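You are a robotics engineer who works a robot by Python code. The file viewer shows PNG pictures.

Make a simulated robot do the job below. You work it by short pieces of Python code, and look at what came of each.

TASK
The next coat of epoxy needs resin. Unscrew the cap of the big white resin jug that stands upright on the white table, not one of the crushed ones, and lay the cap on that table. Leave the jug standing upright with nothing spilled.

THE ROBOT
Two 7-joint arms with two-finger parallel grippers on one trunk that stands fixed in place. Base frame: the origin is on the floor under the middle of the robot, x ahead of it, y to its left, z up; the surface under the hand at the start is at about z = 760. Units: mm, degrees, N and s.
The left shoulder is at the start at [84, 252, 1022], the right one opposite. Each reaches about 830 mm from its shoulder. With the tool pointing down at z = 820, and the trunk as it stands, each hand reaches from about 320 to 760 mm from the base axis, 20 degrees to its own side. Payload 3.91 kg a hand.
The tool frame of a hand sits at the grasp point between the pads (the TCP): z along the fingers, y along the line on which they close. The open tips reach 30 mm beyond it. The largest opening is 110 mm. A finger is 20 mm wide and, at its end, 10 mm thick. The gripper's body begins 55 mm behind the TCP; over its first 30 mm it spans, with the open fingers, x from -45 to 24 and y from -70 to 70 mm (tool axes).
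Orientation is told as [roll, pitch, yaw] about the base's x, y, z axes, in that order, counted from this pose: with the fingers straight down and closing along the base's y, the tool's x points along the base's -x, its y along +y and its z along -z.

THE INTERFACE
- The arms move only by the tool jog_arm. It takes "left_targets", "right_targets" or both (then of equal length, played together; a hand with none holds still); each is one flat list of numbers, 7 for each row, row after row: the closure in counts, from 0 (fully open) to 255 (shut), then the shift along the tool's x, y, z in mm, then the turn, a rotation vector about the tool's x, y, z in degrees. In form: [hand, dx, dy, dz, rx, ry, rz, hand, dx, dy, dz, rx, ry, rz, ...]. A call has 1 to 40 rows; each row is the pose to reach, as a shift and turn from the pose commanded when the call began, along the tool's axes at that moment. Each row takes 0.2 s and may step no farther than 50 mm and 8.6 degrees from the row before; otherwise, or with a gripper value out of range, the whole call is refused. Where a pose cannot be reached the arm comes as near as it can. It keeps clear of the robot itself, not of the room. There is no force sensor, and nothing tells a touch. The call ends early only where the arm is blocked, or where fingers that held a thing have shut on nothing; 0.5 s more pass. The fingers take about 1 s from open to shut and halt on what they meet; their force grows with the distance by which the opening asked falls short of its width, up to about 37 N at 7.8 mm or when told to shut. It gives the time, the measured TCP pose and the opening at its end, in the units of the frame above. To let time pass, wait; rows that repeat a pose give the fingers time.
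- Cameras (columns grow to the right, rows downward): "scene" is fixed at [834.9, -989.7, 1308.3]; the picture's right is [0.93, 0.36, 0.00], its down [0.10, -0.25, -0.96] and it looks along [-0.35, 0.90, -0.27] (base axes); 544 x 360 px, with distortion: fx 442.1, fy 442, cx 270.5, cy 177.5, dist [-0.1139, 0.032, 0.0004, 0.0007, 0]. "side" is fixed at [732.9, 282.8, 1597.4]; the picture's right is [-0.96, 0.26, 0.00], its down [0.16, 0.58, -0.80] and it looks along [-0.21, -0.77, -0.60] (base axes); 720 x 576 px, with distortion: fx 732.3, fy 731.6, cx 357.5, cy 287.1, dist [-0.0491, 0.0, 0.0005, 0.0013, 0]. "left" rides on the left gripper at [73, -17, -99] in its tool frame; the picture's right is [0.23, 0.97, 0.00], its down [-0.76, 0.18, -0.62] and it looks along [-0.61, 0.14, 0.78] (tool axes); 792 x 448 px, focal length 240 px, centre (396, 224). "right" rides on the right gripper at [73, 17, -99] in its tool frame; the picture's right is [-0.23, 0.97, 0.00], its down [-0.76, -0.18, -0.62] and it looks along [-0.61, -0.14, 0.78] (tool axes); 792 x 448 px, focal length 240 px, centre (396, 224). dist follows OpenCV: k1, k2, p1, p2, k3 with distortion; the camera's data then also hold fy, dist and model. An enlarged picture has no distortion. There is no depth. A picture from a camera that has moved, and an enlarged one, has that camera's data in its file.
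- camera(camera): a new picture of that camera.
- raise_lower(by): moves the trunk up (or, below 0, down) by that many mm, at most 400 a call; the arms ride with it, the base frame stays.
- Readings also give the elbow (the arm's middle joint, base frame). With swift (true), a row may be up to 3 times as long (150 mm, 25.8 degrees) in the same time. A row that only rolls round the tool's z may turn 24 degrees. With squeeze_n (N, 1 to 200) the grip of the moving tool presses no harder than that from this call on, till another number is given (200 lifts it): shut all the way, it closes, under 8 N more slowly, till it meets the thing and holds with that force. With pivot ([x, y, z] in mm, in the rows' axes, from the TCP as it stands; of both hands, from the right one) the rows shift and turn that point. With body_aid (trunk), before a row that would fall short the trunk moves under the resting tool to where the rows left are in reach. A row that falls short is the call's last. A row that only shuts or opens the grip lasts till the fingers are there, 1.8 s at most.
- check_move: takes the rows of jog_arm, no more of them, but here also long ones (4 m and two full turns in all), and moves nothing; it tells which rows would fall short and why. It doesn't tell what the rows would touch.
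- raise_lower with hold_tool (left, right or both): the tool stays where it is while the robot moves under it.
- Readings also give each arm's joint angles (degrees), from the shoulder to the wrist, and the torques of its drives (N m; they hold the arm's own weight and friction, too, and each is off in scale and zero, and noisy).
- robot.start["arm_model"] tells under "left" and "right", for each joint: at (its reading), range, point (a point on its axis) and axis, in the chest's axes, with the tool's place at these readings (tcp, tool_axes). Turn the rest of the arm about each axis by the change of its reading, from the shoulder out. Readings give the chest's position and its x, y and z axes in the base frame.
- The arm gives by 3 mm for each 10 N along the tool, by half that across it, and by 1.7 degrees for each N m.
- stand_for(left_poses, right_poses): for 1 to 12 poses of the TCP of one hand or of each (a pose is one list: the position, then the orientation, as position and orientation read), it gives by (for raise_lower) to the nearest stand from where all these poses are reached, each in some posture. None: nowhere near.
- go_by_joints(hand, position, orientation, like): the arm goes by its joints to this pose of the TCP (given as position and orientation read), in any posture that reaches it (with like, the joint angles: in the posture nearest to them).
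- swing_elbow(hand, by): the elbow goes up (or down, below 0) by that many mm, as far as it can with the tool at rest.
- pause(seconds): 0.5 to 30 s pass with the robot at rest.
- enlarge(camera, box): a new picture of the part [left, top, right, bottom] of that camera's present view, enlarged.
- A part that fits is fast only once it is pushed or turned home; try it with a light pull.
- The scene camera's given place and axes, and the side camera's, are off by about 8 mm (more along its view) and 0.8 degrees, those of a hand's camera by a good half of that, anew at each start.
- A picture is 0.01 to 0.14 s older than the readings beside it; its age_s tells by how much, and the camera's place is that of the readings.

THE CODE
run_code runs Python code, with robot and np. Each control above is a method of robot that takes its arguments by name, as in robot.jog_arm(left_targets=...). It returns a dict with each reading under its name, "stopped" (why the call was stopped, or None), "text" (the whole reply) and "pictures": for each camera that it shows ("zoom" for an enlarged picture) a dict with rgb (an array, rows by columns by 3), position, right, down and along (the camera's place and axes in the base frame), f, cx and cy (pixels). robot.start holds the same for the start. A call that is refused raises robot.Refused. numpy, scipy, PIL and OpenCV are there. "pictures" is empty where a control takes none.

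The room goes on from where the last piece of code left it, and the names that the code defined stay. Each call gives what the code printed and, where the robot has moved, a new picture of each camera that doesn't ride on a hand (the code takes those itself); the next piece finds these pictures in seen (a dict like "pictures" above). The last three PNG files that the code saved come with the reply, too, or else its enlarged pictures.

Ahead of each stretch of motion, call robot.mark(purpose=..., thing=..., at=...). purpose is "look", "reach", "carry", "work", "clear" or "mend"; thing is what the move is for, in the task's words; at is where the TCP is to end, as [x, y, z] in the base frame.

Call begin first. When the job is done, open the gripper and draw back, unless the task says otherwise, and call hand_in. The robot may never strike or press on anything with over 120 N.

Request:
begin()

```text
The code runs in /workdir/runs/start0.
time: 0.0
left_position: [425.0, -74.5, 1204.8]
left_orientation: [-0.1, 0.0, 0.1]
left_opening: 109.9
left_joint angles: [167.7, -8.2, -81.4, 51.9, -54.5, 115.2, -108.2]
left_joint torques: [11.41, 6.36, 6.44, -3.09, 0.0, 0.22, 0.08]
left_elbow: [316.7, 174.8, 1246.8]
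right_position: [375.3, -492.4, 1195.4]
right_orientation: [0.0, -0.1, 0.0]
right_opening: 110.1
right_joint angles: [36.2, 128.1, 23.5, 81.6, 128.3, -115.2, 8.1]
right_joint torques: [5.81, 13.42, 6.49, -3.44, 0.04, 0.05, -0.02]
right_elbow: [105.6, -507.8, 1234.8]
trunk travel left (down, up): [-282.0, 232.0]
chest position: [67.2, -0.1, 1033.3]
chest axes: [[0.8237, 0.0, -0.567], [0.0, 1.0, 0.0], [0.567, 0.0, 0.8237]]
at 0 s; pictures: scene, side
```

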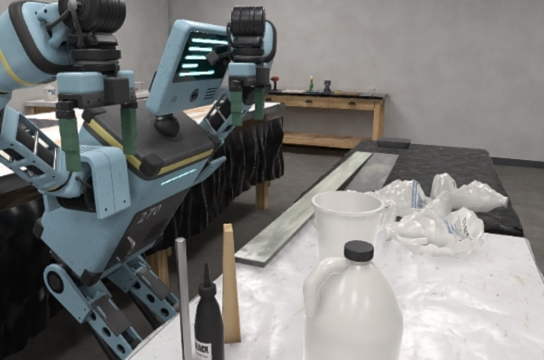

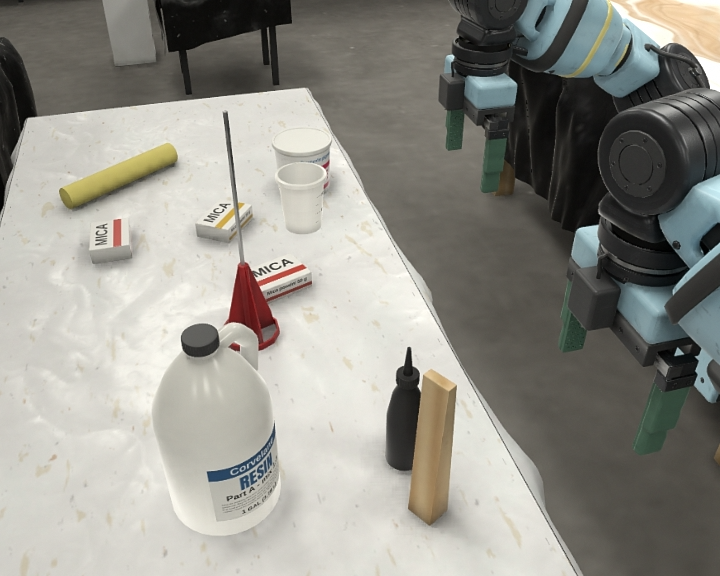

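```python
import json
from PIL import Image
print({k:v for k,v in robot.start.items() if k not in('pictures','text')})
def save(p,n): Image.fromarray(np.asarray(p['rgb']).astype(np.uint8)).save(n)
P={}
for c in ['left','right','scene','side']:
    r=robot.camera(camera=c); P[c]=r['pictures'][c]; print(c,{k:v for k,v in P[c].items() if k!='rgb'})
save(P['left'],'l.png');save(P['right'],'r.png')
```

```text
{'stopped': None, 'time': 0.0, 'left_position': [425.0, -74.5, 1204.8], 'left_orientation': [-0.1, 0.0, 0.1], 'left_opening': 109.9, 'left_joint angles': [167.7, -8.2, -81.4, 51.9, -54.5, 115.2, -108.2], 'left_joint torques': [11.41, 6.36, 6.44, -3.09, 0.0, 0.22, 0.08], 'left_elbow': [316.7, 174.8, 1246.8], 'right_position': [375.3, -492.4, 1195.4], 'right_orientation': [0.0, -0.1, 0.0], 'right_opening': 110.1, 'right_joint angles': [36.2, 128.1, 23.5, 81.6, 128.3, -115.2, 8.1], 'right_joint torques': [5.81, 13.42, 6.49, -3.44, 0.04, 0.05, -0.02], 'right_elbow': [105.6, -507.8, 1234.8], 'trunk travel left (down, up)': [-282.0, 232.0], 'chest position': [67.2, -0.1, 1033.3], 'chest axes': [[0.8237, 0.0, -0.567], [0.0, 1.0, 0.0], [0.567, 0.0, 0.8237]], 'arm_model': {'left': {'at': [167.68, -8.24, -81.44, 51.94, -54.46, 115.17, -108.19], 'range': [[-66.0, 170.0], [-23.0, 147.0], [-147.0, 147.0], [2.0, 144.0], [-164.0, 164.0], [-115.0, 115.0], [-172.0, 172.0]], 'point': [[20.0, 182.0, 0.0], [20.0, 252.0, 0.0], [41.1, 237.7, 96.5], [85.0, 174.9, 318.6], [92.5, 105.2, 393.7], [90.8, -74.2, 500.7], [122.0, -74.3, 455.4]], 'axis': [[0.0, -1.0, 0.0], [-0.977, 0.0, 0.2134], [-0.2112, 0.1433, -0.9669], [0.9615, -0.1472, -0.2319], [0.008, 0.8589, -0.5121], [0.7823, 0.3136, 0.5382], [-0.5672, 0.0012, 0.8236]], 'slides': [False, False, False, False, False, False, False], 'tcp': [198.5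, -74.4, 344.2], 'tool_axes': [[-0.8236, -0.0015, -0.5672], [-0.0005, 1.0, -0.0018], [0.5672, -0.0012, -0.8236]]}, 'right': {'at': [36.18, 128.1, 23.47, 81.6, 128.26, -115.17, 8.13], 'range': [[-66.0, 170.0], [-23.0, 147.0], [-147.0, 147.0], [2.0, 144.0], [-164.0, 164.0], [-115.0, 115.0], [-172.0, 172.0]], 'point': [[20.0, -182.0, 0.0], [20.0, -252.0, 0.0], [-16.4, -330.6, 49.7], [-84.6, -506.5, 189.6], [-49.0, -518.3, 285.3], [54.6, -491.5, 464.7], [85.8, -491.6, 419.4]], 'axis': [[0.0, -1.0, 0.0], [-0.8072, 0.0, -0.5903], [-0.3643, -0.7869, 0.4981], [-0.7476, 0.566, 0.3475], [0.4962, 0.1283, 0.8587], [0.1163, -0.9899, 0.0806], [0.5677, -0.0003, -0.8232]], 'slides': [False, False, False, False, False, False, False], 'tcp': [162.5, -491.6, 308.3], 'tool_axes': [[-0.8232, -0.0001, -0.5677], [0.0001, 1.0, -0.0003], [0.5677, -0.0003, -0.8232]]}}}
left {'position': array([ 352.5,  -92.3, 1301.8]), 'right': array([-0.2293,  0.9733, -0.0021]), 'down': array([0.7601, 0.1805, 0.6242]), 'along': array([ 0.608 ,  0.1415, -0.7812]), 'f': 240.3, 'cx': 396.0, 'cy': 224.0, 'age_s': 0.089}
right {'position': array([ 303.3, -474.6, 1293.3]), 'right': array([2.265e-01, 9.740e-01, 7.000e-04]), 'down': array([ 0.7617, -0.1776,  0.6231]), 'along': array([ 0.6071, -0.1406, -0.7821]), 'f': 240.3, 'cx': 396.0, 'cy': 224.0, 'age_s': 0.078}
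scene {'position': array([ 834.9, -989.7, 1308.3]), 'right': array([0.9313, 0.3641, 0.    ]), 'down': array([ 0.0966, -0.247 , -0.9642]), 'along': array([-0.3511,  0.898 , -0.2652]), 'f': 442.1, 'cx': 270.5, 'cy': 177.5, 'fy': 442.0, 'dist': array([-0.1139,  0.032 ,  0.0004,  0.0007,  0.    ]), 'model': 'radial', 'age_s': 0.084}
side {'position': array([ 732.9,  282.8, 1597.4]), 'right': array([-0.9649,  0.2627,  0.    ]), 'down': array([ 0.1566,  0.5752, -0.8029]), 'along': array([-0.2109, -0.7747, -0.5961]), 'f': 732.3, 'cx': 357.5, 'cy': 287.1, 'fy': 731.6, 'dist': array([-0.0491,  0.    ,  0.0005,  0.0013,  0.    ]), 'model': 'radial', 'age_s': 0.086}
at 0 s; pictures: l.png, r.png
```

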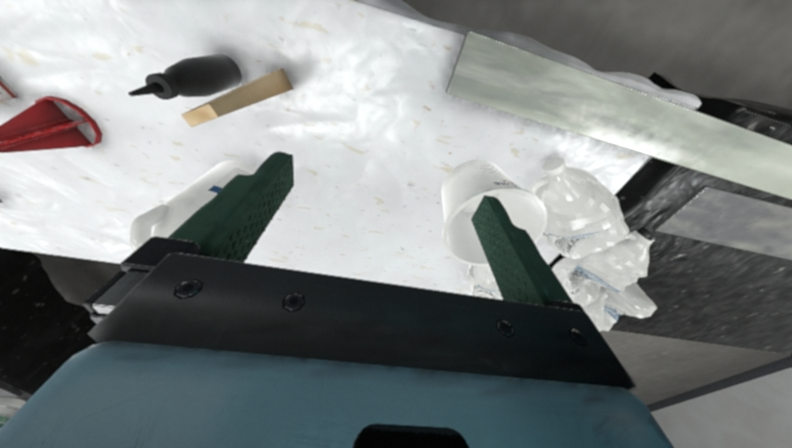

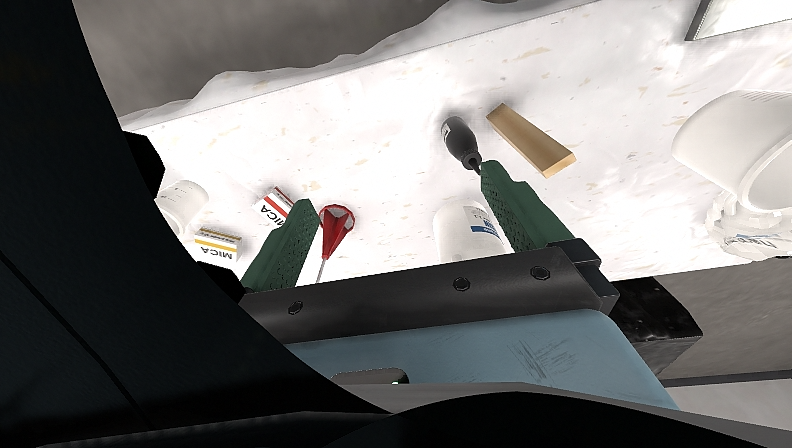

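```python
Z={}
def zoom(c,box,n):
    r=robot.enlarge(camera=c,box=box); p=r['pictures']['zoom']; Z[n]=p; save(p,n+'.png'); print(n,p['rgb'].shape,{k:v for k,v in p.items() if k!='rgb'}); return p
zoom('side',[110,290,330,560],'z1');zoom('scene',[280,220,430,360],'z2');zoom('side',[160,300,280,400],'z3')
```

```text
z1 (579, 720, 3) {'position': array([ 732.9,  282.8, 1597.4]), 'right': array([-0.9649,  0.2627,  0.    ]), 'down': array([ 0.1566,  0.5752, -0.8029]), 'along': array([-0.2109, -0.7747, -0.5961]), 'f': 1547.4, 'cx': 654.2, 'cy': -6.2, 'age_s': 0.086}
z2 (358, 544, 3) {'position': array([ 834.9, -989.7, 1308.3]), 'right': array([0.9313, 0.3641, 0.    ]), 'down': array([ 0.0966, -0.247 , -0.9642]), 'along': array([-0.3511,  0.898 , -0.2652]), 'f': 1085.2, 'cx': 58.1, 'cy': -104.7, 'age_s': 0.084}
z3 (579, 720, 3) {'position': array([ 732.9,  282.8, 1597.4]), 'right': array([-0.9649,  0.2627,  0.    ]), 'down': array([ 0.1566,  0.5752, -0.8029]), 'along': array([-0.2109, -0.7747, -0.5961]), 'f': 4208.8, 'cx': 1153.7, 'cy': -74.4, 'age_s': 0.086}
at 0 s; pictures: z1.png, z2.png, z3.png
```

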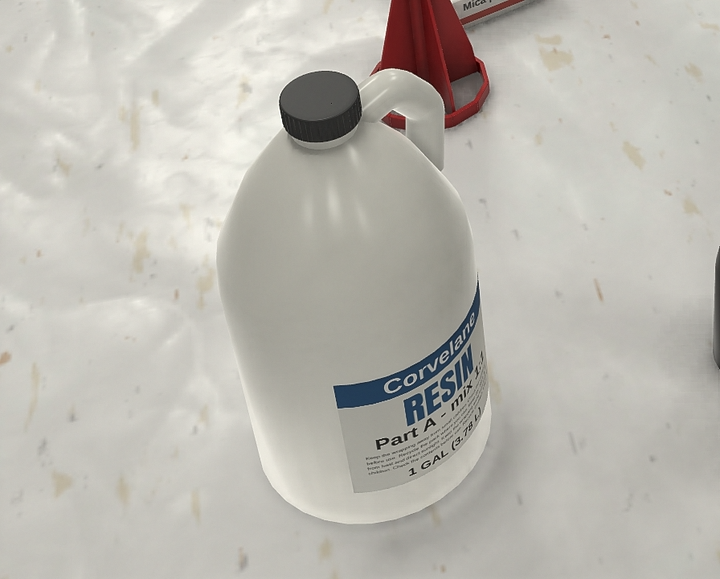

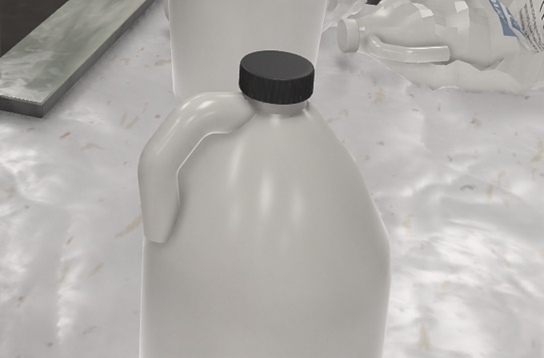

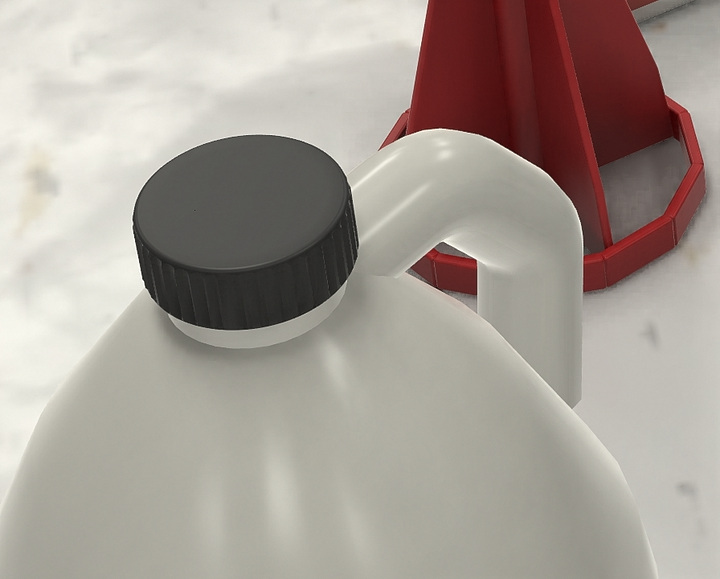

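```python
import cv2
from scipy.spatial.transform import Rotation as Rot
np.set_printoptions(precision=1,suppress=True)
def ray(p,uv):
    fy=p.get('fy',p['f'])
    if 'dist' in p:
        K=np.array([[p['f'],0,p['cx']],[0,fy,p['cy']],[0,0,1]])
        x,y=cv2.undistortPoints(np.array([[uv]],float),K,np.array(p['dist']))[0,0]
    else: x=(uv[0]-p['cx'])/p['f'];y=(uv[1]-p['cy'])/fy
    d=x*np.array(p['right'])+y*np.array(p['down'])+np.array(p['along'])
    return np.array(p['position'],float),d/np.linalg.norm(d)
def proj(p,X):
    X=np.atleast_2d(X)-p['position']
    c=np.stack([X@p['right'],X@p['down'],X@p['along']],1)
    fy=p.get('fy',p['f'])
    K=np.array([[p['f'],0,p['cx']],[0,fy,p['cy']],[0,0,1]])
    return cv2.projectPoints(c,np.zeros(3),np.zeros(3),K,np.array(p.get('dist',np.zeros(5)),float))[0][:,0]
def tri(*obs):
    A=np.zeros((3,3));b=np.zeros(3);rs=[ray(*o) for o in obs]
    for o,d in rs:
        M=np.eye(3)-np.outer(d,d);A+=M;b+=M@o
    X=np.linalg.solve(A,b)
    return X,[round(float(np.linalg.norm(np.cross(X-o,d))),1) for o,d in rs]
def atz(p,uv,z):
    o,d=ray(p,uv);return o+d*(z-o[2])/d[2]
print('cap',tri((Z['z3'],(242,202)),(Z['z2'],(276.5,65))))
print('handle bottom',tri((Z['z1'],(428,172)),(Z['z2'],(157,238))))
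print('handle bend',tri((Z['z3'],(535,230)),(Z['z2'],(158,165))))
print('handle top',tri((Z['z3'],(445,150)),(Z['z2'],(198,97))))
print('bottle tip',tri((P['side'],(409,348)),(P['scene'],(206,264)),(P['left'],(130,93))))
print('stick top',tri((P['side'],(440,380)),(P['scene'],(228,225)),(P['left'],(199,116)),(P['right'],(559,165))))
print('mixer top',tri((P['side'],(225,113)),(P['scene'],(180,239))))
print('plank corner',tri((P['left'],(447,92)),(P['scene'],(264,266)),(P['right'],(690,41))))
print('stick bottom',atz(P['side'],(429,524),760),atz(P['scene'],(232,342),760),atz(P['left'],(289,80),760),atz(P['right'],(494,110),760))
zoom('scene',[295,232,385,322],'z4');zoom('side',[540,260,720,470],'z5');zoom('side',[420,80,540,200],'z6')
```

```text
cap (array([ 740.1, -395.3, 1043.2]), [0.1, 0.1])
handle bottom (array([ 682.3, -433.8,  937. ]), [0.9, 0.9])
handle bend (array([ 680.2, -436.3,  987.4]), [1.2, 1.2])
handle top (array([ 698.5, -420.3, 1027.1]), [1.4, 1.4])
bottle tip (array([ 482.8, -394. ,  968.8]), [4.5, 1.7, 4.7])
stick top (array([ 479.1, -297.2, 1002.2]), [6.0, 0.8, 3.1, 3.4])
mixer top (array([ 656.6, -724.4, 1173.6]), [0.0, 0.0])
plank corner (array([424.3,  25.4, 760. ]), [4.1, 5.9, 8.1])
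stick bottom [ 484.3 -265.9  760. ] [ 489.3 -317.5  760. ] [ 472.  -280.1  760. ] [ 470.7 -305.9  760. ]
z4 (358, 544, 3) {'position': array([ 834.9, -989.7, 1308.3]), 'right': array([0.9, 0.4, 0. ]), 'down': array([ 0.1, -0.2, -1. ]), 'along': array([-0.4,  0.9, -0.3]), 'f': 1708.9, 'cx': -1.0, 'cy': -211.1, 'age_s': 0.084}
z5 (579, 720, 3) {'position': array([ 732.9,  282.8, 1597.4]), 'right': array([-1. ,  0.3,  0. ]), 'down': array([ 0.2,  0.6, -0.8]), 'along': array([-0.2, -0.8, -0.6]), 'f': 1988.1, 'cx': -288.7, 'cy': 74.6, 'age_s': 0.086}
z6 (579, 720, 3) {'position': array([ 732.9,  282.8, 1597.4]), 'right': array([-1. ,  0.3,  0. ]), 'down': array([ 0.2,  0.6, -0.8]), 'along': array([-0.2, -0.8, -0.6]), 'f': 3487.7, 'cx': -226.1, 'cy': 993.9, 'age_s': 0.086}
at 0 s; pictures: z4.png, z5.png, z6.png
```

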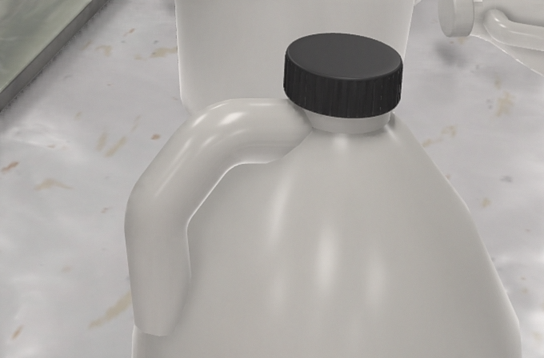

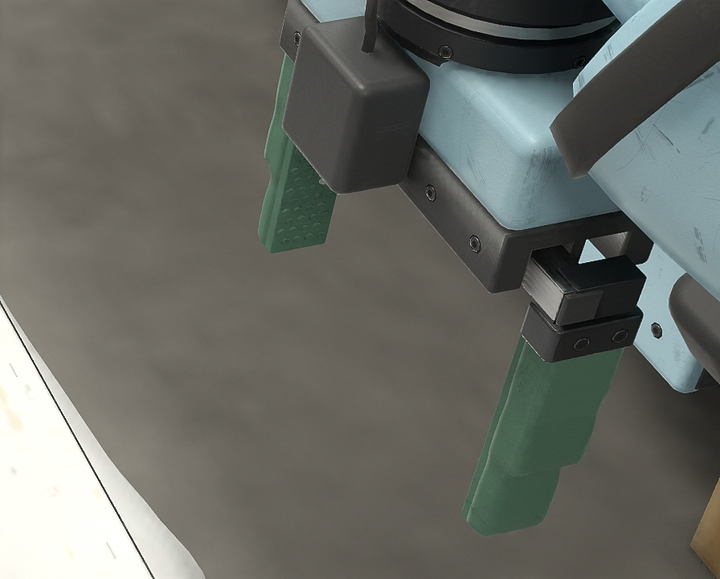

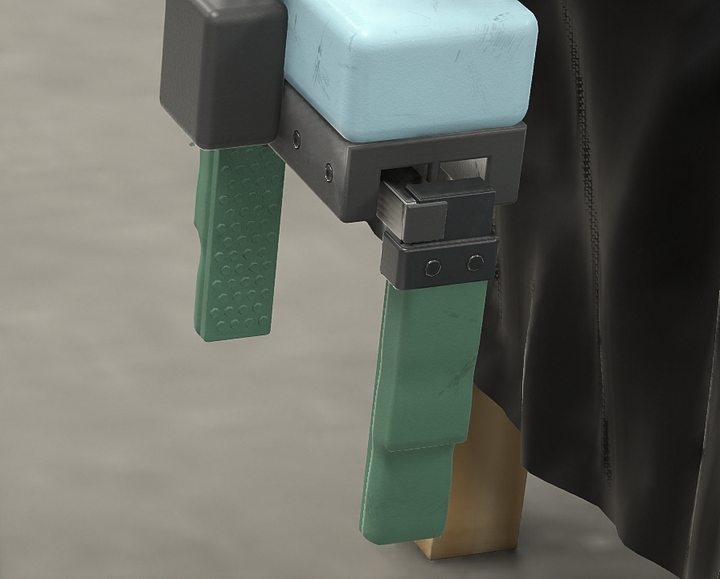

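```python
R0=np.diag([-1.,1,-1])
def ori2R(o): return Rot.from_euler('xyz',o,degrees=True).as_matrix()@R0
def R2ori(R): return Rot.from_matrix(R@R0).as_euler('xyz',degrees=True)
S=robot.start
def tips(pos,R,op=110):
    pts=[]
    for s in(-1,1):
        for y in(op/2,op/2+10):
            for x in(-10,10): pts.append(np.array(pos)+R@np.array([x,s*y,30]))
    return np.array(pts)
def over(p,pts,n,sc=1):
    im=np.asarray(p['rgb']).astype(np.uint8).copy()
    if sc!=1: im=cv2.resize(im,None,fx=sc,fy=sc,interpolation=cv2.INTER_CUBIC)
    for u in proj(p,pts):
        if np.all(np.abs(u)<5000): cv2.circle(im,(int(round((u[0]+.5)*sc-.5)),int(round((u[1]+.5)*sc-.5))),2,(255,0,0),-1)
    if n: Image.fromarray(im).save(n)
    return im
TL=tips(S['left_position'],ori2R(S['left_orientation']));TR=tips(S['right_position'],ori2R(S['right_orientation']))
zoom('scene',[45,110,150,180],'z7');zoom('scene',[205,75,295,135],'z8')
a=np.hstack([over(Z['z5'],TL,None),over(Z['z6'],TR,None)]);Image.fromarray(a).save('o1.png')
a=np.hstack([over(Z['z7'],TR,None,1.5),over(Z['z8'],TL,None,1.5)]);Image.fromarray(a).save('o2.png')
for n,T in(('z5',TL),('z6',TR),('z7',TR),('z8',TL)): print(n,proj(Z[n],T).tolist())
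```

```text
z7 (358, 544, 3) {'position': array([ 834.9, -989.7, 1308.3]), 'right': array([0.9, 0.4, 0. ]), 'down': array([ 0.1, -0.2, -1. ]), 'along': array([-0.4,  0.9, -0.3]), 'f': 2155.8, 'cx': 1137.0, 'cy': 343.2, 'age_s': 0.084}
z8 (358, 544, 3) {'position': array([ 834.9, -989.7, 1308.3]), 'right': array([0.9, 0.4, 0. ]), 'down': array([ 0.1, -0.2, -1. ]), 'along': array([-0.4,  0.9, -0.3]), 'f': 2601.4, 'cx': 394.1, 'cy': 608.9, 'age_s': 0.084}
z5 [[272.6191459941069, 248.35147242980025], [328.9607817753003, 237.3789590952914], [257.66686472672353, 228.4060942482656], [313.43238979094434, 217.69596232417322], [464.8928437761826, 504.8321758119099], [528.4212741750603, 490.2048944416756], [485.36874366742285, 532.1457047400285], [549.6383332252383, 517.0985551116282]]
z6 [[193.78537659233965, 331.00017014586626], [260.77157728312466, 322.8056975214146], [181.1389772456524, 315.79625687909777], [247.65320754554895, 307.731536966405], [347.4469729009892, 515.7371469456571], [420.0962571074831, 505.8837668312448], [362.89026585481326, 534.3035768192117], [436.10138268465266, 524.2750637286235]]
z7 [[200.30068486150037, 288.9986884046843], [144.34940455508251, 282.8125592666988], [172.45365580846158, 297.28403922730666], [115.98349023473781, 290.9053306094583], [458.8963914881002, 212.05848244790138], [408.252801452281, 207.52114353627894], [478.78957688556125, 206.1396456598367], [428.5909539316757, 201.71868585093407]]
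z8 [[231.81405782118188, 272.9386472153535], [182.2393909462115, 270.1591576176328], [220.2205762204555, 276.52207337462124], [170.2604993847779, 273.68969723687314], [346.2020825478329, 237.5824829301754], [300.52013851901387, 235.2982639065961], [355.53863184923216, 234.6966513779148], [310.18164243238897, 232.45072812478503]]
at 0 s; pictures: z8.png, o1.png, o2.png
```

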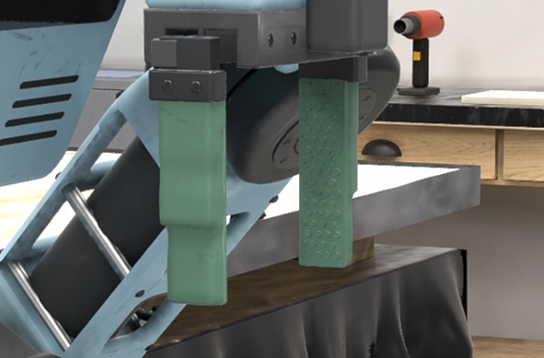

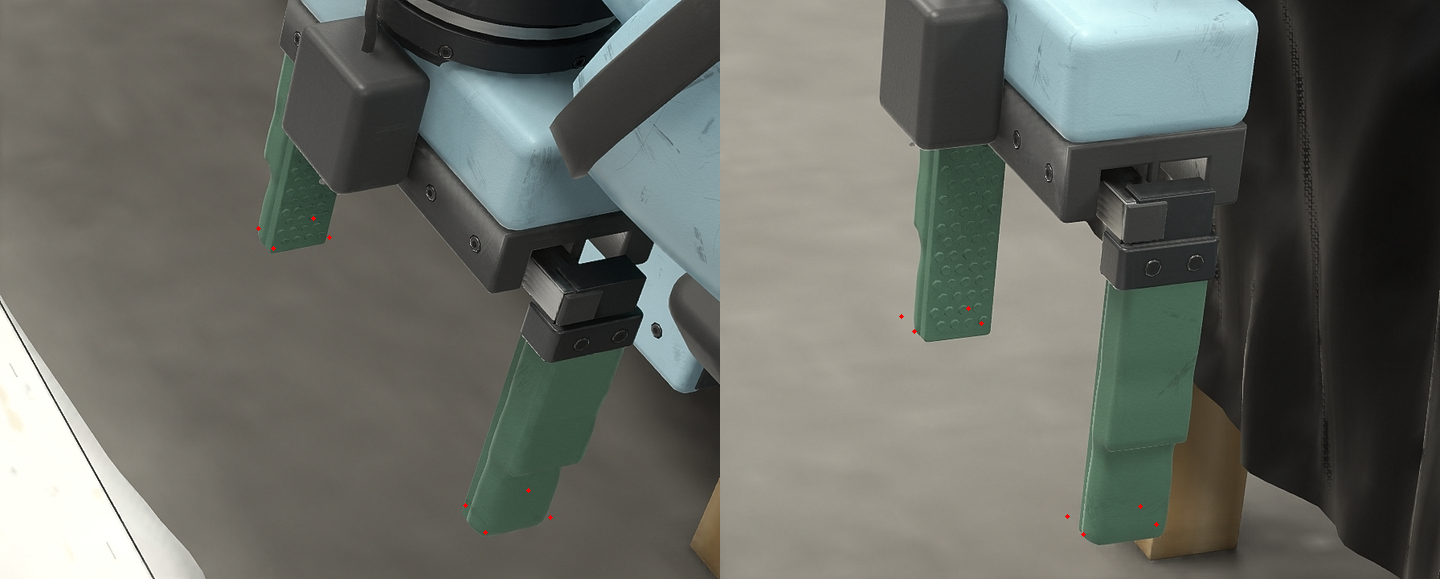

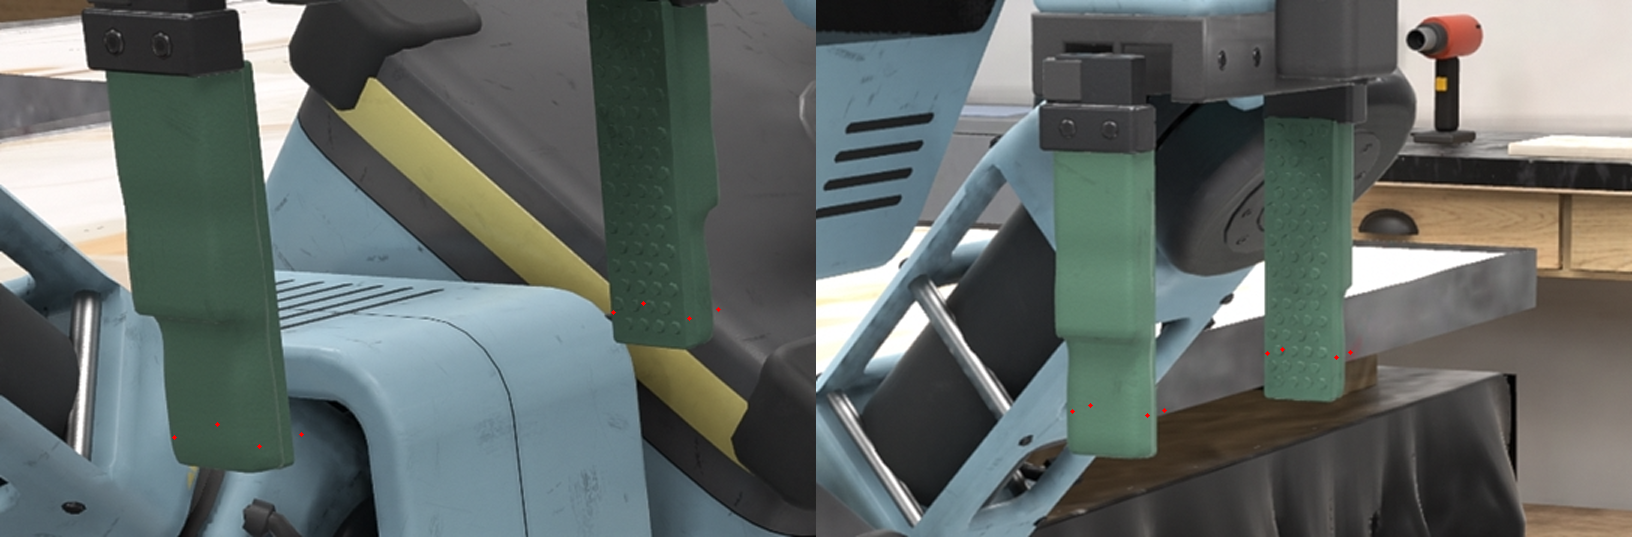

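```python
from scipy.optimize import least_squares
def corr(p,c):
    q=dict(p);R=Rot.from_rotvec(np.radians(c[3:6])).as_matrix()
    B=np.stack([p['right'],p['down'],p['along']],1)
    B2=B@R
    q['position']=np.array(p['position'])+B@c[:3];q['right'],q['down'],q['along']=B2.T
    return q
cams=['scene','side','left','right']
known=[('side',Z['z5'],TL[:2].mean(0),(298.5,248)),('side',Z['z5'],TL[6:].mean(0),(515,529.5)),
('side',Z['z6'],TR[:2].mean(0),(238,338)),('side',Z['z6'],TR[6:].mean(0),(411.5,540.5)),
('scene',Z['z7'],TR[2:4].mean(0),(146,312)),('scene',Z['z7'],TR[4:6].mean(0),(434,230.3)),
('scene',Z['z8'],TL[2:4].mean(0),(194.5,304.5)),('scene',Z['z8'],TL[4:6].mean(0),(322,266.5))]
feats={'cap':[('side',Z['z3'],(242,202)),('scene',Z['z4'],(343.5,56.5))],
'btip':[('side',P['side'],(409,348)),('scene',P['scene'],(206,264)),('left',P['left'],(129,93))],
'stick':[('side',P['side'],(440,380)),('scene',P['scene'],(228,225)),('left',P['left'],(199,116)),('right',P['right'],(559,165))],
'mixer':[('side',P['side'],(225,113)),('scene',P['scene'],(180,239))]}
def BA():
    names=list(feats)
    x0=np.concatenate([np.zeros(24)]+[tri(*[(p,uv) for c,p,uv in feats[n]])[0] for n in names])
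    def res(x):
        C={c:x[6*i:6*i+6] for i,c in enumerate(cams)};r=[]
        for c in cams:
            s=1 if c in('scene','side') else .55
            r+=list(C[c]/np.array([5,5,8,.5,.5,.5])/s)
        def e(c,p,X,uv,sg):
            o,d=ray(corr(p,C[c]),uv);dist=np.linalg.norm(X-o)
            return list(np.cross(X-o,d)/np.hypot(sg,dist/p['f']*.8))
        for c,p,X,uv in known:r+=e(c,p,X,uv,.8)
        for i,n in enumerate(names):
            for c,p,uv in feats[n]:r+=e(c,p,x[24+3*i:27+3*i],uv,.3)
        return np.array(r)
    s=least_squares(res,x0);x=s.x
    C={c:x[6*i:6*i+6] for i,c in enumerate(cams)}
    print('cost',s.cost,{c:np.round(C[c],2).tolist() for c in C});F={n:x[24+3*i:27+3*i] for i,n in enumerate(names)};print(F)
    return C,F
C,F=BA()
sd=lambda p:corr(p,C['side']);sc=lambda p:corr(p,C['scene'])
print('handle bottom',tri((sd(Z['z1']),(428,172)),(sc(Z['z2']),(157,238))))
print('handle bend',tri((sd(Z['z3']),(535,230)),(sc(Z['z2']),(158,165))))
print('handle top',tri((sd(Z['z3']),(445,150)),(sc(Z['z2']),(198,97))))
def Rfrom(z,y):
    z=np.array(z,float);z/=np.linalg.norm(z);y=np.array(y,float);y-=z*(y@z);y/=np.linalg.norm(y);return np.stack([np.cross(y,z),y,z],1)
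def hdir(az,el=0):
    az,el=np.radians([az,el]);return np.array([np.cos(az)*np.cos(el),np.sin(az)*np.cos(el),np.sin(el)])
def pose(p,R): return [float(v) for v in list(p)+list(R2ori(R))]
for nm,kw in [('R cap',dict(right_poses=[[740,-395,1060,0,0,0]])),('L cap',dict(left_poses=[[740,-395,1060,0,0,0]])),
 ('L handle -50',dict(left_poses=[pose([680,-436,985],Rfrom(hdir(-50),hdir(40)))])),
 ('L handle 0',dict(left_poses=[pose([670,-436,985],Rfrom(hdir(0),hdir(90)))])),
 ('L handle 34',dict(left_poses=[pose([670,-443,985],Rfrom(hdir(34),hdir(124)))])),
 ('L neck',dict(left_poses=[pose([730,-385,1000],Rfrom(hdir(-45),hdir(45)))])),
 ('R handle 34',dict(right_poses=[pose([670,-443,985],Rfrom(hdir(34),hdir(124)))])),]:
    try: print(nm,robot.stand_for(**kw)['text'])
    except Exception as e: print(nm,'ERR',e)
```

```text
cost 9.468154280739565 {'scene': [2.88, 0.62, -5.07, 0.64, -0.08, -0.26], 'side': [4.07, 0.43, -2.85, 0.19, -0.42, -0.1], 'left': [2.08, -0.64, 4.0, -0.0, 0.17, 0.09], 'right': [3.46, -0.52, -6.43, 0.06, 0.28, 0.03]}
{'cap': array([ 742.6, -391.7, 1049. ]), 'btip': array([ 483.7, -389.3,  972.6]), 'stick': array([ 478.8, -291. , 1006.3]), 'mixer': array([ 660.5, -726.9, 1177.4])}
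handle bottom (array([ 685. , -431.3,  942.9]), [1.3, 1.3])
handle bend (array([ 682.8, -433.8,  993.1]), [0.8, 0.8])
handle top (array([ 701. , -417.3, 1032.7]), [1.1, 1.1])
code5:48: UserWarning: Gimbal lock detected. Setting third angle to zero since it is not possible to uniquely determine all angles.
  ('L handle -50',dict(left_poses=[pose([680,-436,985],Rfrom(hdir(-50),hdir(40)))])),
code5:49: UserWarning: Gimbal lock detected. Setting third angle to zero since it is not possible to uniquely determine all angles.
  ('L handle 0',dict(left_poses=[pose([670,-436,985],Rfrom(hdir(0),hdir(90)))])),
code5:50: UserWarning: Gimbal lock detected. Setting third angle to zero since it is not possible to uniquely determine all angles.
  ('L handle 34',dict(left_poses=[pose([670,-443,985],Rfrom(hdir(34),hdir(124)))])),
code5:51: UserWarning: Gimbal lock detected. Setting third angle to zero since it is not possible to uniquely determine all angles.
  ('L neck',dict(left_poses=[pose([730,-385,1000],Rfrom(hdir(-45),hdir(45)))])),
code5:52: UserWarning: Gimbal lock detected. Setting third angle to zero since it is not possible to uniquely determine all angles.
  ('R handle 34',dict(right_poses=[pose([670,-443,985],Rfrom(hdir(34),hdir(124)))])),]:
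R cap by: None
L cap by: None
L handle -50 by: None
L handle 0 by: None
L handle 34 by: None
L neck by: None
R handle 34 by: -100.0
at 0 s; pictures: scene, side
```

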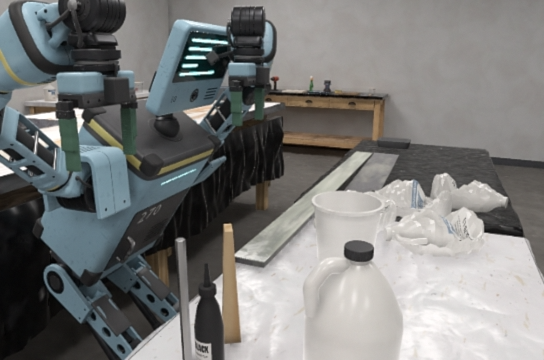

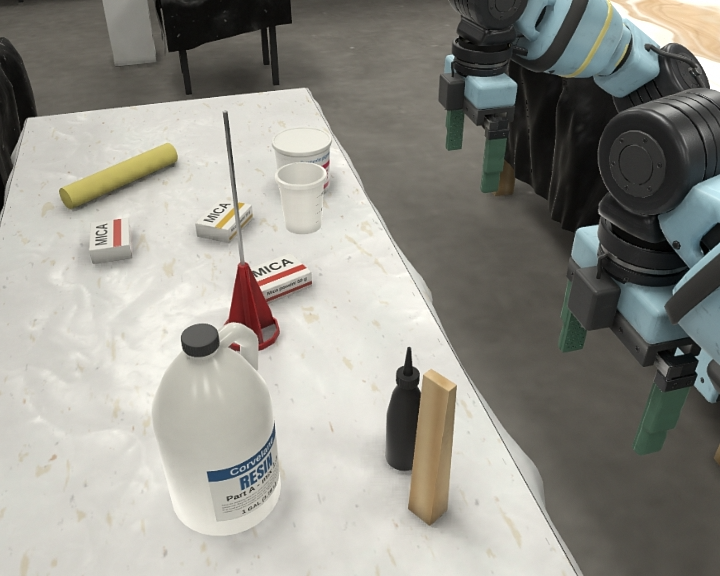

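```python
import warnings;warnings.filterwarnings('ignore')
zoom('scene',[298,238,382,318],'z9');zoom('scene',[295,170,485,275],'z10');zoom('side',[175,310,275,390],'z11')
def grid(p,n,sc=2,step=50):
    im=cv2.resize(np.asarray(p['rgb']).astype(np.uint8),None,fx=sc,fy=sc,interpolation=cv2.INTER_CUBIC)
    h,w=p['rgb'].shape[:2]
    for x in range(0,w,step):
        for y in range(0,h,step): cv2.drawMarker(im,(int(x*sc),int(y*sc)),(255,0,0),cv2.MARKER_CROSS,6,1)
        cv2.putText(im,str(x),(int(x*sc)+2,12),0,.4,(255,0,0))
    for y in range(0,h,step): cv2.putText(im,str(y),(2,int(y*sc)+12),0,.4,(255,0,0))
    Image.fromarray(im).save(n)
grid(Z['z9'],'g1.png');grid(Z['z10'],'g2.png');grid(Z['z11'],'g3.png',1.5)
```

```text
z9 (358, 544, 3) {'position': array([ 834.9, -989.7, 1308.3]), 'right': array([0.9, 0.4, 0. ]), 'down': array([ 0.1, -0.2, -1. ]), 'along': array([-0.4,  0.9, -0.3]), 'f': 1921.4, 'cx': -34.5, 'cy': -263.7, 'age_s': 0.084}
z10 (358, 544, 3) {'position': array([ 834.9, -989.7, 1308.3]), 'right': array([0.9, 0.4, 0. ]), 'down': array([ 0.1, -0.2, -1. ]), 'along': array([-0.4,  0.9, -0.3]), 'f': 1223.0, 'cx': -67.9, 'cy': 50.7, 'age_s': 0.084}
z11 (579, 720, 3) {'position': array([ 732.9,  282.8, 1597.4]), 'right': array([-1. ,  0.3,  0. ]), 'down': array([ 0.2,  0.6, -0.8]), 'along': array([-0.2, -0.8, -0.6]), 'f': 5229.0, 'cx': 1309.6, 'cy': -162.0, 'age_s': 0.086}
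at 0 s; pictures: g1.png, g2.png, g3.png
```

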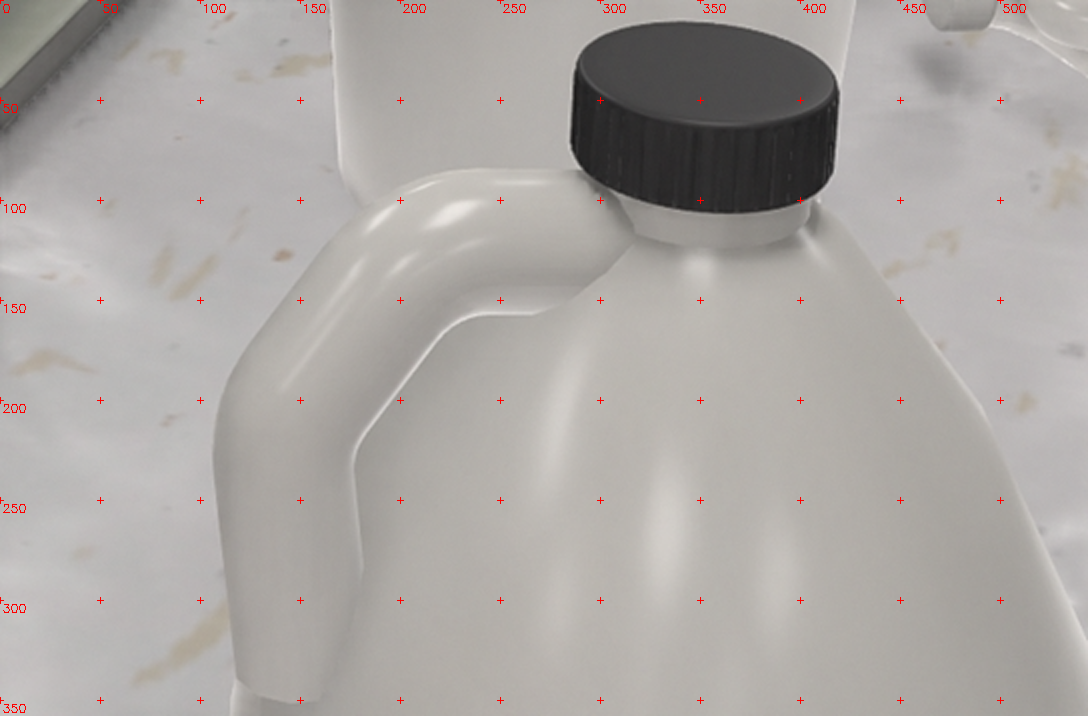

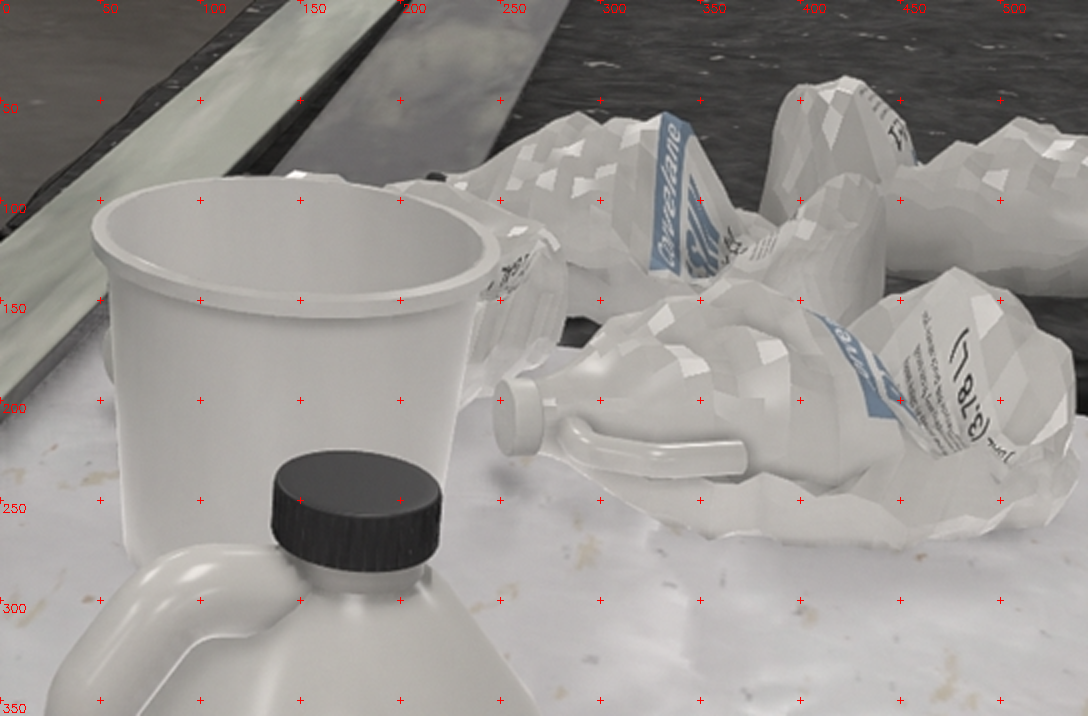

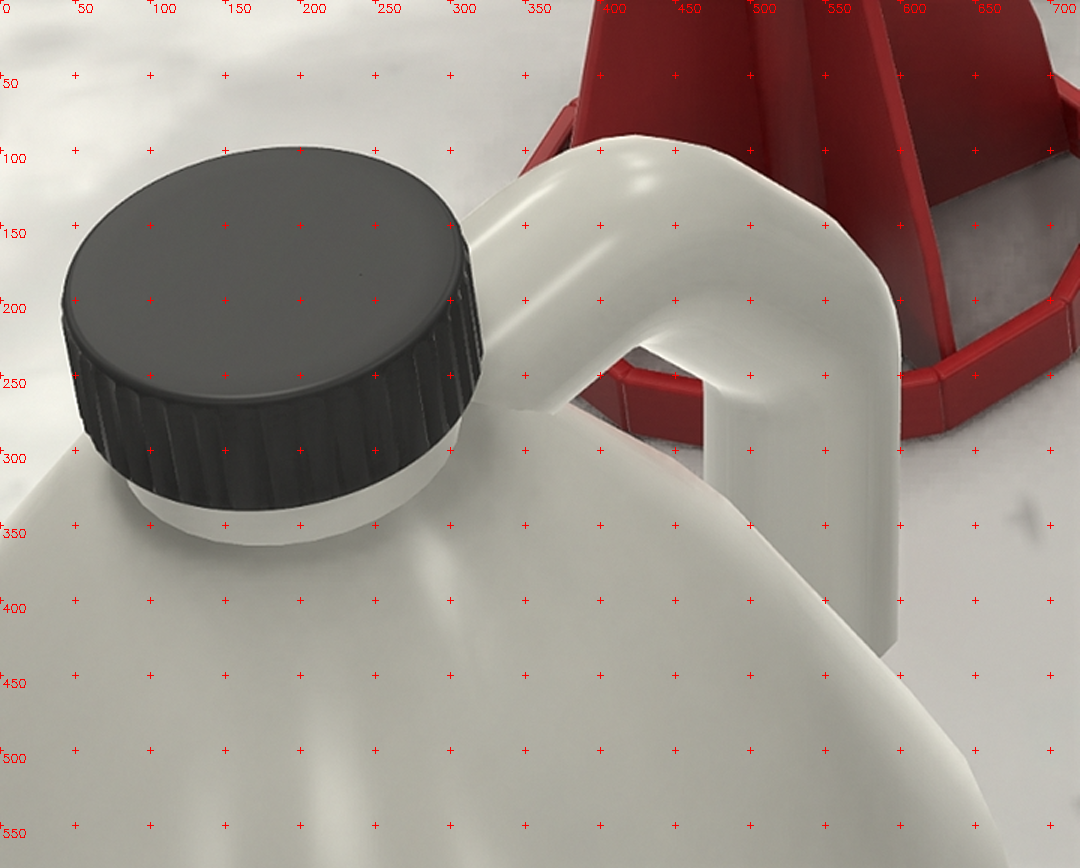

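```python
A9=sc(Z['z9']);A11=sd(Z['z11']);A1=sd(Z['z1']);A2=sc(Z['z2']);A10=sc(Z['z10'])
J0=tri((A9,(353,37)),(A11,(176,183)))[0];print('cap top',J0)
def raydist_axis(p,uv,c):
    o,d=ray(p,uv);t=((c[:2]-o[:2])@d[:2])/(d[:2]@d[:2]);X=o+t*d;return round(float(np.linalg.norm(X[:2]-c[:2])),1),round(float(X[2]),1)
print('cap r',[raydist_axis(*a,J0) for a in[(A9,(286,50)),(A9,(419,60)),(A11,(42,215)),(A11,(319,200))]])
def oncyl(p,uv,c,r):
    o,d=ray(p,uv);e=o[:2]-c[:2];a=d[:2]@d[:2];b=e@d[:2];t=(-b-np.sqrt(b*b-a*(e@e-r*r)))/a;return o+t*d
print('cap bottom',oncyl(A9,(352,106),J0,22),oncyl(A11,(180,340),J0,22),'neck bottom',oncyl(A9,(352,123),J0,18.5),oncyl(A11,(185,363),J0,18.5))
print('body r',[raydist_axis(*a,J0) for a in[(A1,(218,260)),(A1,(240,380)),(A1,(262,470)),(A1,(490,400)),(A1,(480,280)),(A2,(141,340)),(A2,(386,340)),(A2,(391,262))]])
print('base',oncyl(A1,(375,524),J0,76))
# handle fit
sil=[(A9,u) for u in[(280,85),(235,84),(200,94),(165,120),(140,153),(113,192),(106,225),(112,290),(117,335),(260,157),(240,157),(210,180),(185,210),(177,245),(180,280)]]+[(A11,u) for u in[(320,135),(350,116),(425,89),(480,102),(550,142),(590,190),(600,260),(598,400),(380,265),(415,238),(450,241),(469,270),(470,310)]]
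def segray(o,d,a,b):
    ts=np.linspace(0,1,200)[:,None];X=a+ts*(b-a);return np.linalg.norm(np.cross(X-o,d),axis=1).min()
def hpts(x,J=None):
    J=J0 if J is None else J
    u=hdir(x[0]);return [np.array([J[0],J[1],0])+u*r+np.array([0,0,z]) for r,z in[(15,x[2]),(x[3],x[4]),(x[5],x[6]),(x[7],930)]]
def rs(x):
    H=hpts(x);return [min(segray(*ray(p,u),H[i],H[i+1]) for i in range(3))-x[1] for p,u in sil]
s=least_squares(rs,[215,11,1020,45,1022,72,990,68]);HX=s.x;print(HX,np.round(s.fun,1))
# profile: max r at each z from silhouette rays
prof=[(A9,u) for u in[(420,113),(455,160),(493,208),(520,275),(543,325)]]+[(A11,u) for u in[(450,305),(485,332),(550,400),(600,455),(642,502),(668,570),(0,347),(52,293)]]+[(A1,u) for u in[(247,172),(218,245)]]+[(A2,(387,235))]
for z in range(940,1030,10): print(z,round(min(np.linalg.norm(atz(p,u,z)[:2]-J0[:2]) for p,u in prof),1),end='; ')
PL=corr(P['left'],C['left']);PR=corr(P['right'],C['right'])
B,e=tri((A10,(148,120)),(PL,(497,226)));print('\nbucket rim',B,e,raydist_axis(A10,(46,115),B),raydist_axis(A10,(250,125),B),raydist_axis(A10,(62,265),B))
print('plank',atz(PL,(447,92),765),atz(PL,(468,32),775))
print('table edge',[atz(sd(P['side']),u,762) for u in[(578,576),(470,385),(400,250),(308,90),(30,118),(0,240)]])
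print('stick base',atz(sd(P['side']),(429,524),762),atz(sd(P['side']),(409,508),762),atz(sd(P['side']),(447,508),762))
```

```text
cap top [ 742.7 -391.4 1048.9]
cap r [(21.9, 1042.4), (21.8, 1043.1), (21.8, 1047.8), (22.1, 1040.6)]
cap bottom [ 747.1 -412.9 1034.2] [ 745.8 -369.6 1034.3] neck bottom [ 746.9 -409.4 1026.5] [ 745.8 -373.2 1026.2]
body r [(71.7, 948.6), (75.7, 845.9), (75.8, 757.3), (76.1, 775.3), (77.5, 889.5), (75.8, 854.8), (75.2, 879.5), (73.9, 933.1)]
base [ 751.6 -315.9  766. ]
[ 216.3   11.5 1022.1   51.2 1022.6   73.8  994.2   66.8] [-0.6  1.2 -0.8  0.5  0.4 -0.5  0.2  0.2 -0.1  0.3 -0.4 -0.1 -0.5 -0.2
 -0.1  0.6  0.4 -1.1  0.3  0.3 -0.9  0.2 -0.3  0.4  0.1  0.3  0.1  0. ]
940 72.3; 950 68.8; 960 62.8; 970 59.6; 980 54.8; 990 49.4; 1000 40.0; 1010 33.9; 1020 25.0; 
bucket rim [608.9 182.1 924. ] [4.9, 4.9] (99.3, 929.2) (103.2, 931.5) (78.0, 764.0)
plank [420.8  30.  765. ] [325.7  30.  775. ]
table edge [array([ 330.4, -144.8,  762. ]), array([ 333.3, -503.3,  762. ]), array([ 323.5, -913.5,  762. ]), array([  327.6, -1832.8,   762. ]), array([ 1141.1, -1848.8,   762. ]), array([ 1139.6, -1176.1,   762. ])]
stick base [ 486.2 -268.   762. ] [ 504.1 -299.7  762. ] [ 453.8 -286.1  762. ]
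at 0 s; pictures: none, as the robot has not moved
```

```python
AM=S['arm_model'];ST=dict(S)
def upd(r):
    for k,v in r.items():
        if k not in('pictures','text'): ST[k]=v
    return r
def fk(h,q,st=None,full=False):
    st=st or ST;m=AM[h];R=np.eye(3);t=np.zeros(3);pts=[];axs=[]
    for i in range(7):
        a=np.array(m['axis'][i]);a/=np.linalg.norm(a);p=np.array(m['point'][i])
        pts.append(R@p+t);axs.append(R@a)
        Ri=Rot.from_rotvec(a*np.radians(q[i]-m['at'][i])).as_matrix()
        t=R@(p-Ri@p)+t;R=R@Ri
    Cb=np.array(st['chest axes']).T;c=np.array(st['chest position'])
    X=Cb@(R@np.array(m['tcp'])+t)+c;Rt=Cb@R@np.array(m['tool_axes']).T
    if full: return X,Rt,np.array(pts)@Cb.T+c,np.array(axs)@Cb.T
    return X,Rt
def ik(h,X,R,q0,w=0.02):
    rg=np.array(AM[h]['range']);q0=np.clip(q0,rg[:,0]+.1,rg[:,1]-.1)
    def f(q):
        x,r=fk(h,q);return np.concatenate([x-X,Rot.from_matrix(r@R.T).as_rotvec()*200,(q-q0)*w])
    s=least_squares(f,q0,bounds=(rg[:,0],rg[:,1]));return s.x,round(float(np.linalg.norm(s.fun[:6])),1)
def cur(h): return np.array(ST[h+'_position']),ori2R(ST[h+'_orientation'])
def rows(h,poses,base=None):
    p0,Ra=base or cur(h);out=[]
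    for g,p,R in poses: out+=[float(g)]+list(map(float,Ra.T@(np.array(p)-p0)))+list(map(float,np.degrees(Rot.from_matrix(Ra.T@R).as_rotvec())))
    return out
def Rh(az,pit): return Rfrom(hdir(az,-pit),hdir(az+90))
def hgrip(J,az,pit,rt=31.5,zt=1017):
    tip=np.array([J[0],J[1],zt])-hdir(az)*rt;return tip-30*hdir(az,-pit),Rh(az,pit)
for pit in(15,25,35):
    p,R=hgrip(J0,36.3,pit);q,e=ik('right',p,R,ST['right_joint angles']);print(pit,p,R2ori(R),q,e,fk('right',q,full=True)[2][[3,5]])
    print(robot.check_move(right_targets=rows('right',[(0,p-80*R[:,2],R),(0,p,R)]))['text'])
for xy in[(520,-80),(540,-60),(560,-80),(580,-100),(600,-120),(620,-140)]:
    print(xy,robot.stand_for(left_poses=[[*xy,1066,0,0,0],[*xy,1100,0,0,0]])['text'],ik('left',np.array([*xy,1100]),R0,ST['left_joint angles']))
zoom('scene',[0,0,200,190],'z12');zoom('side',[420,0,720,240],'z13');zoom('scene',[140,0,320,150],'z14');
```

```text
15 [ 693.9 -427.2 1024.8] [  0.  -75.   36.3] [-31.2 114.5  63.5  74.8 164.  -32.  -67.8] 0.0 [[ 237.5 -543.7 1076.5]
 [ 546.  -535.9 1074. ]]
every row is in reach
25 [ 695.4 -426.1 1029.7] [  0.  -65.   36.3] [-23.5 119.   55.7  71.5 153.7 -38.2 -54.8] 0.0 [[ 248.  -531.1 1104.7]
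 [ 556.6 -528.1 1110. ]]
every row is in reach
35 [ 697.5 -424.6 1034.2] [ -0.  -55.   36.3] [-19.7 124.6  51.3  66.4 147.6 -46.5 -46.7] 0.0 [[ 263.7 -512.6 1128.7]
 [ 572.  -516.7 1143.2]]
every row is in reach
(520, -80) by: 100.0 (array([ 155.9,  -10.2,  -89.5,   47.4,  -63.1,  106.5, -118.3]), 0.0)
(540, -60) by: 100.0 (array([ 155.1,   -8.9,  -90.4,   45. ,  -64.2,  107.2, -122.2]), 0.0)
(560, -80) by: None (array([ 154.5,  -20.5,  -92.9,   22.5,  -66. ,  110.4, -133.4]), 0.0)
(580, -100) by: None (array([ 153.3,  -23. ,  -90.2,   18.2,  -70.3,  107.9, -135.2]), 17.6)
(600, -120) by: None (array([ 152.7,  -23. ,  -90.1,   18.9,  -70.9,  103.4, -134.7]), 36.9)
(620, -140) by: None (array([ 152. ,  -23. ,  -90.1,   19.7,  -71.6,   98.9, -134.2]), 56.1)
z12 (358, 544, 3) {'position': array([ 834.9, -989.7, 1308.3]), 'right': array([0.9, 0.4, 0. ]), 'down': array([ 0.1, -0.2, -1. ]), 'along': array([-0.4,  0.9, -0.3]), 'f': 785.8, 'cx': 529.5, 'cy': 335.3, 'age_s': 0.084}
z13 (579, 720, 3) {'position': array([ 732.9,  282.8, 1597.4]), 'right': array([-1. ,  0.3,  0. ]), 'down': array([ 0.2,  0.6, -0.8]), 'along': array([-0.2, -0.8, -0.6]), 'f': 1719.0, 'cx': -146.8, 'cy': 688.7, 'age_s': 0.086}
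z14 (358, 544, 3) {'position': array([ 834.9, -989.7, 1308.3]), 'right': array([0.9, 0.4, 0. ]), 'down': array([ 0.1, -0.2, -1. ]), 'along': array([-0.4,  0.9, -0.3]), 'f': 1020.3, 'cx': 368.8, 'cy': 421.8, 'age_s': 0.084}
at 0 s; pictures: scene, side, z12.png, z13.png, z14.png
```

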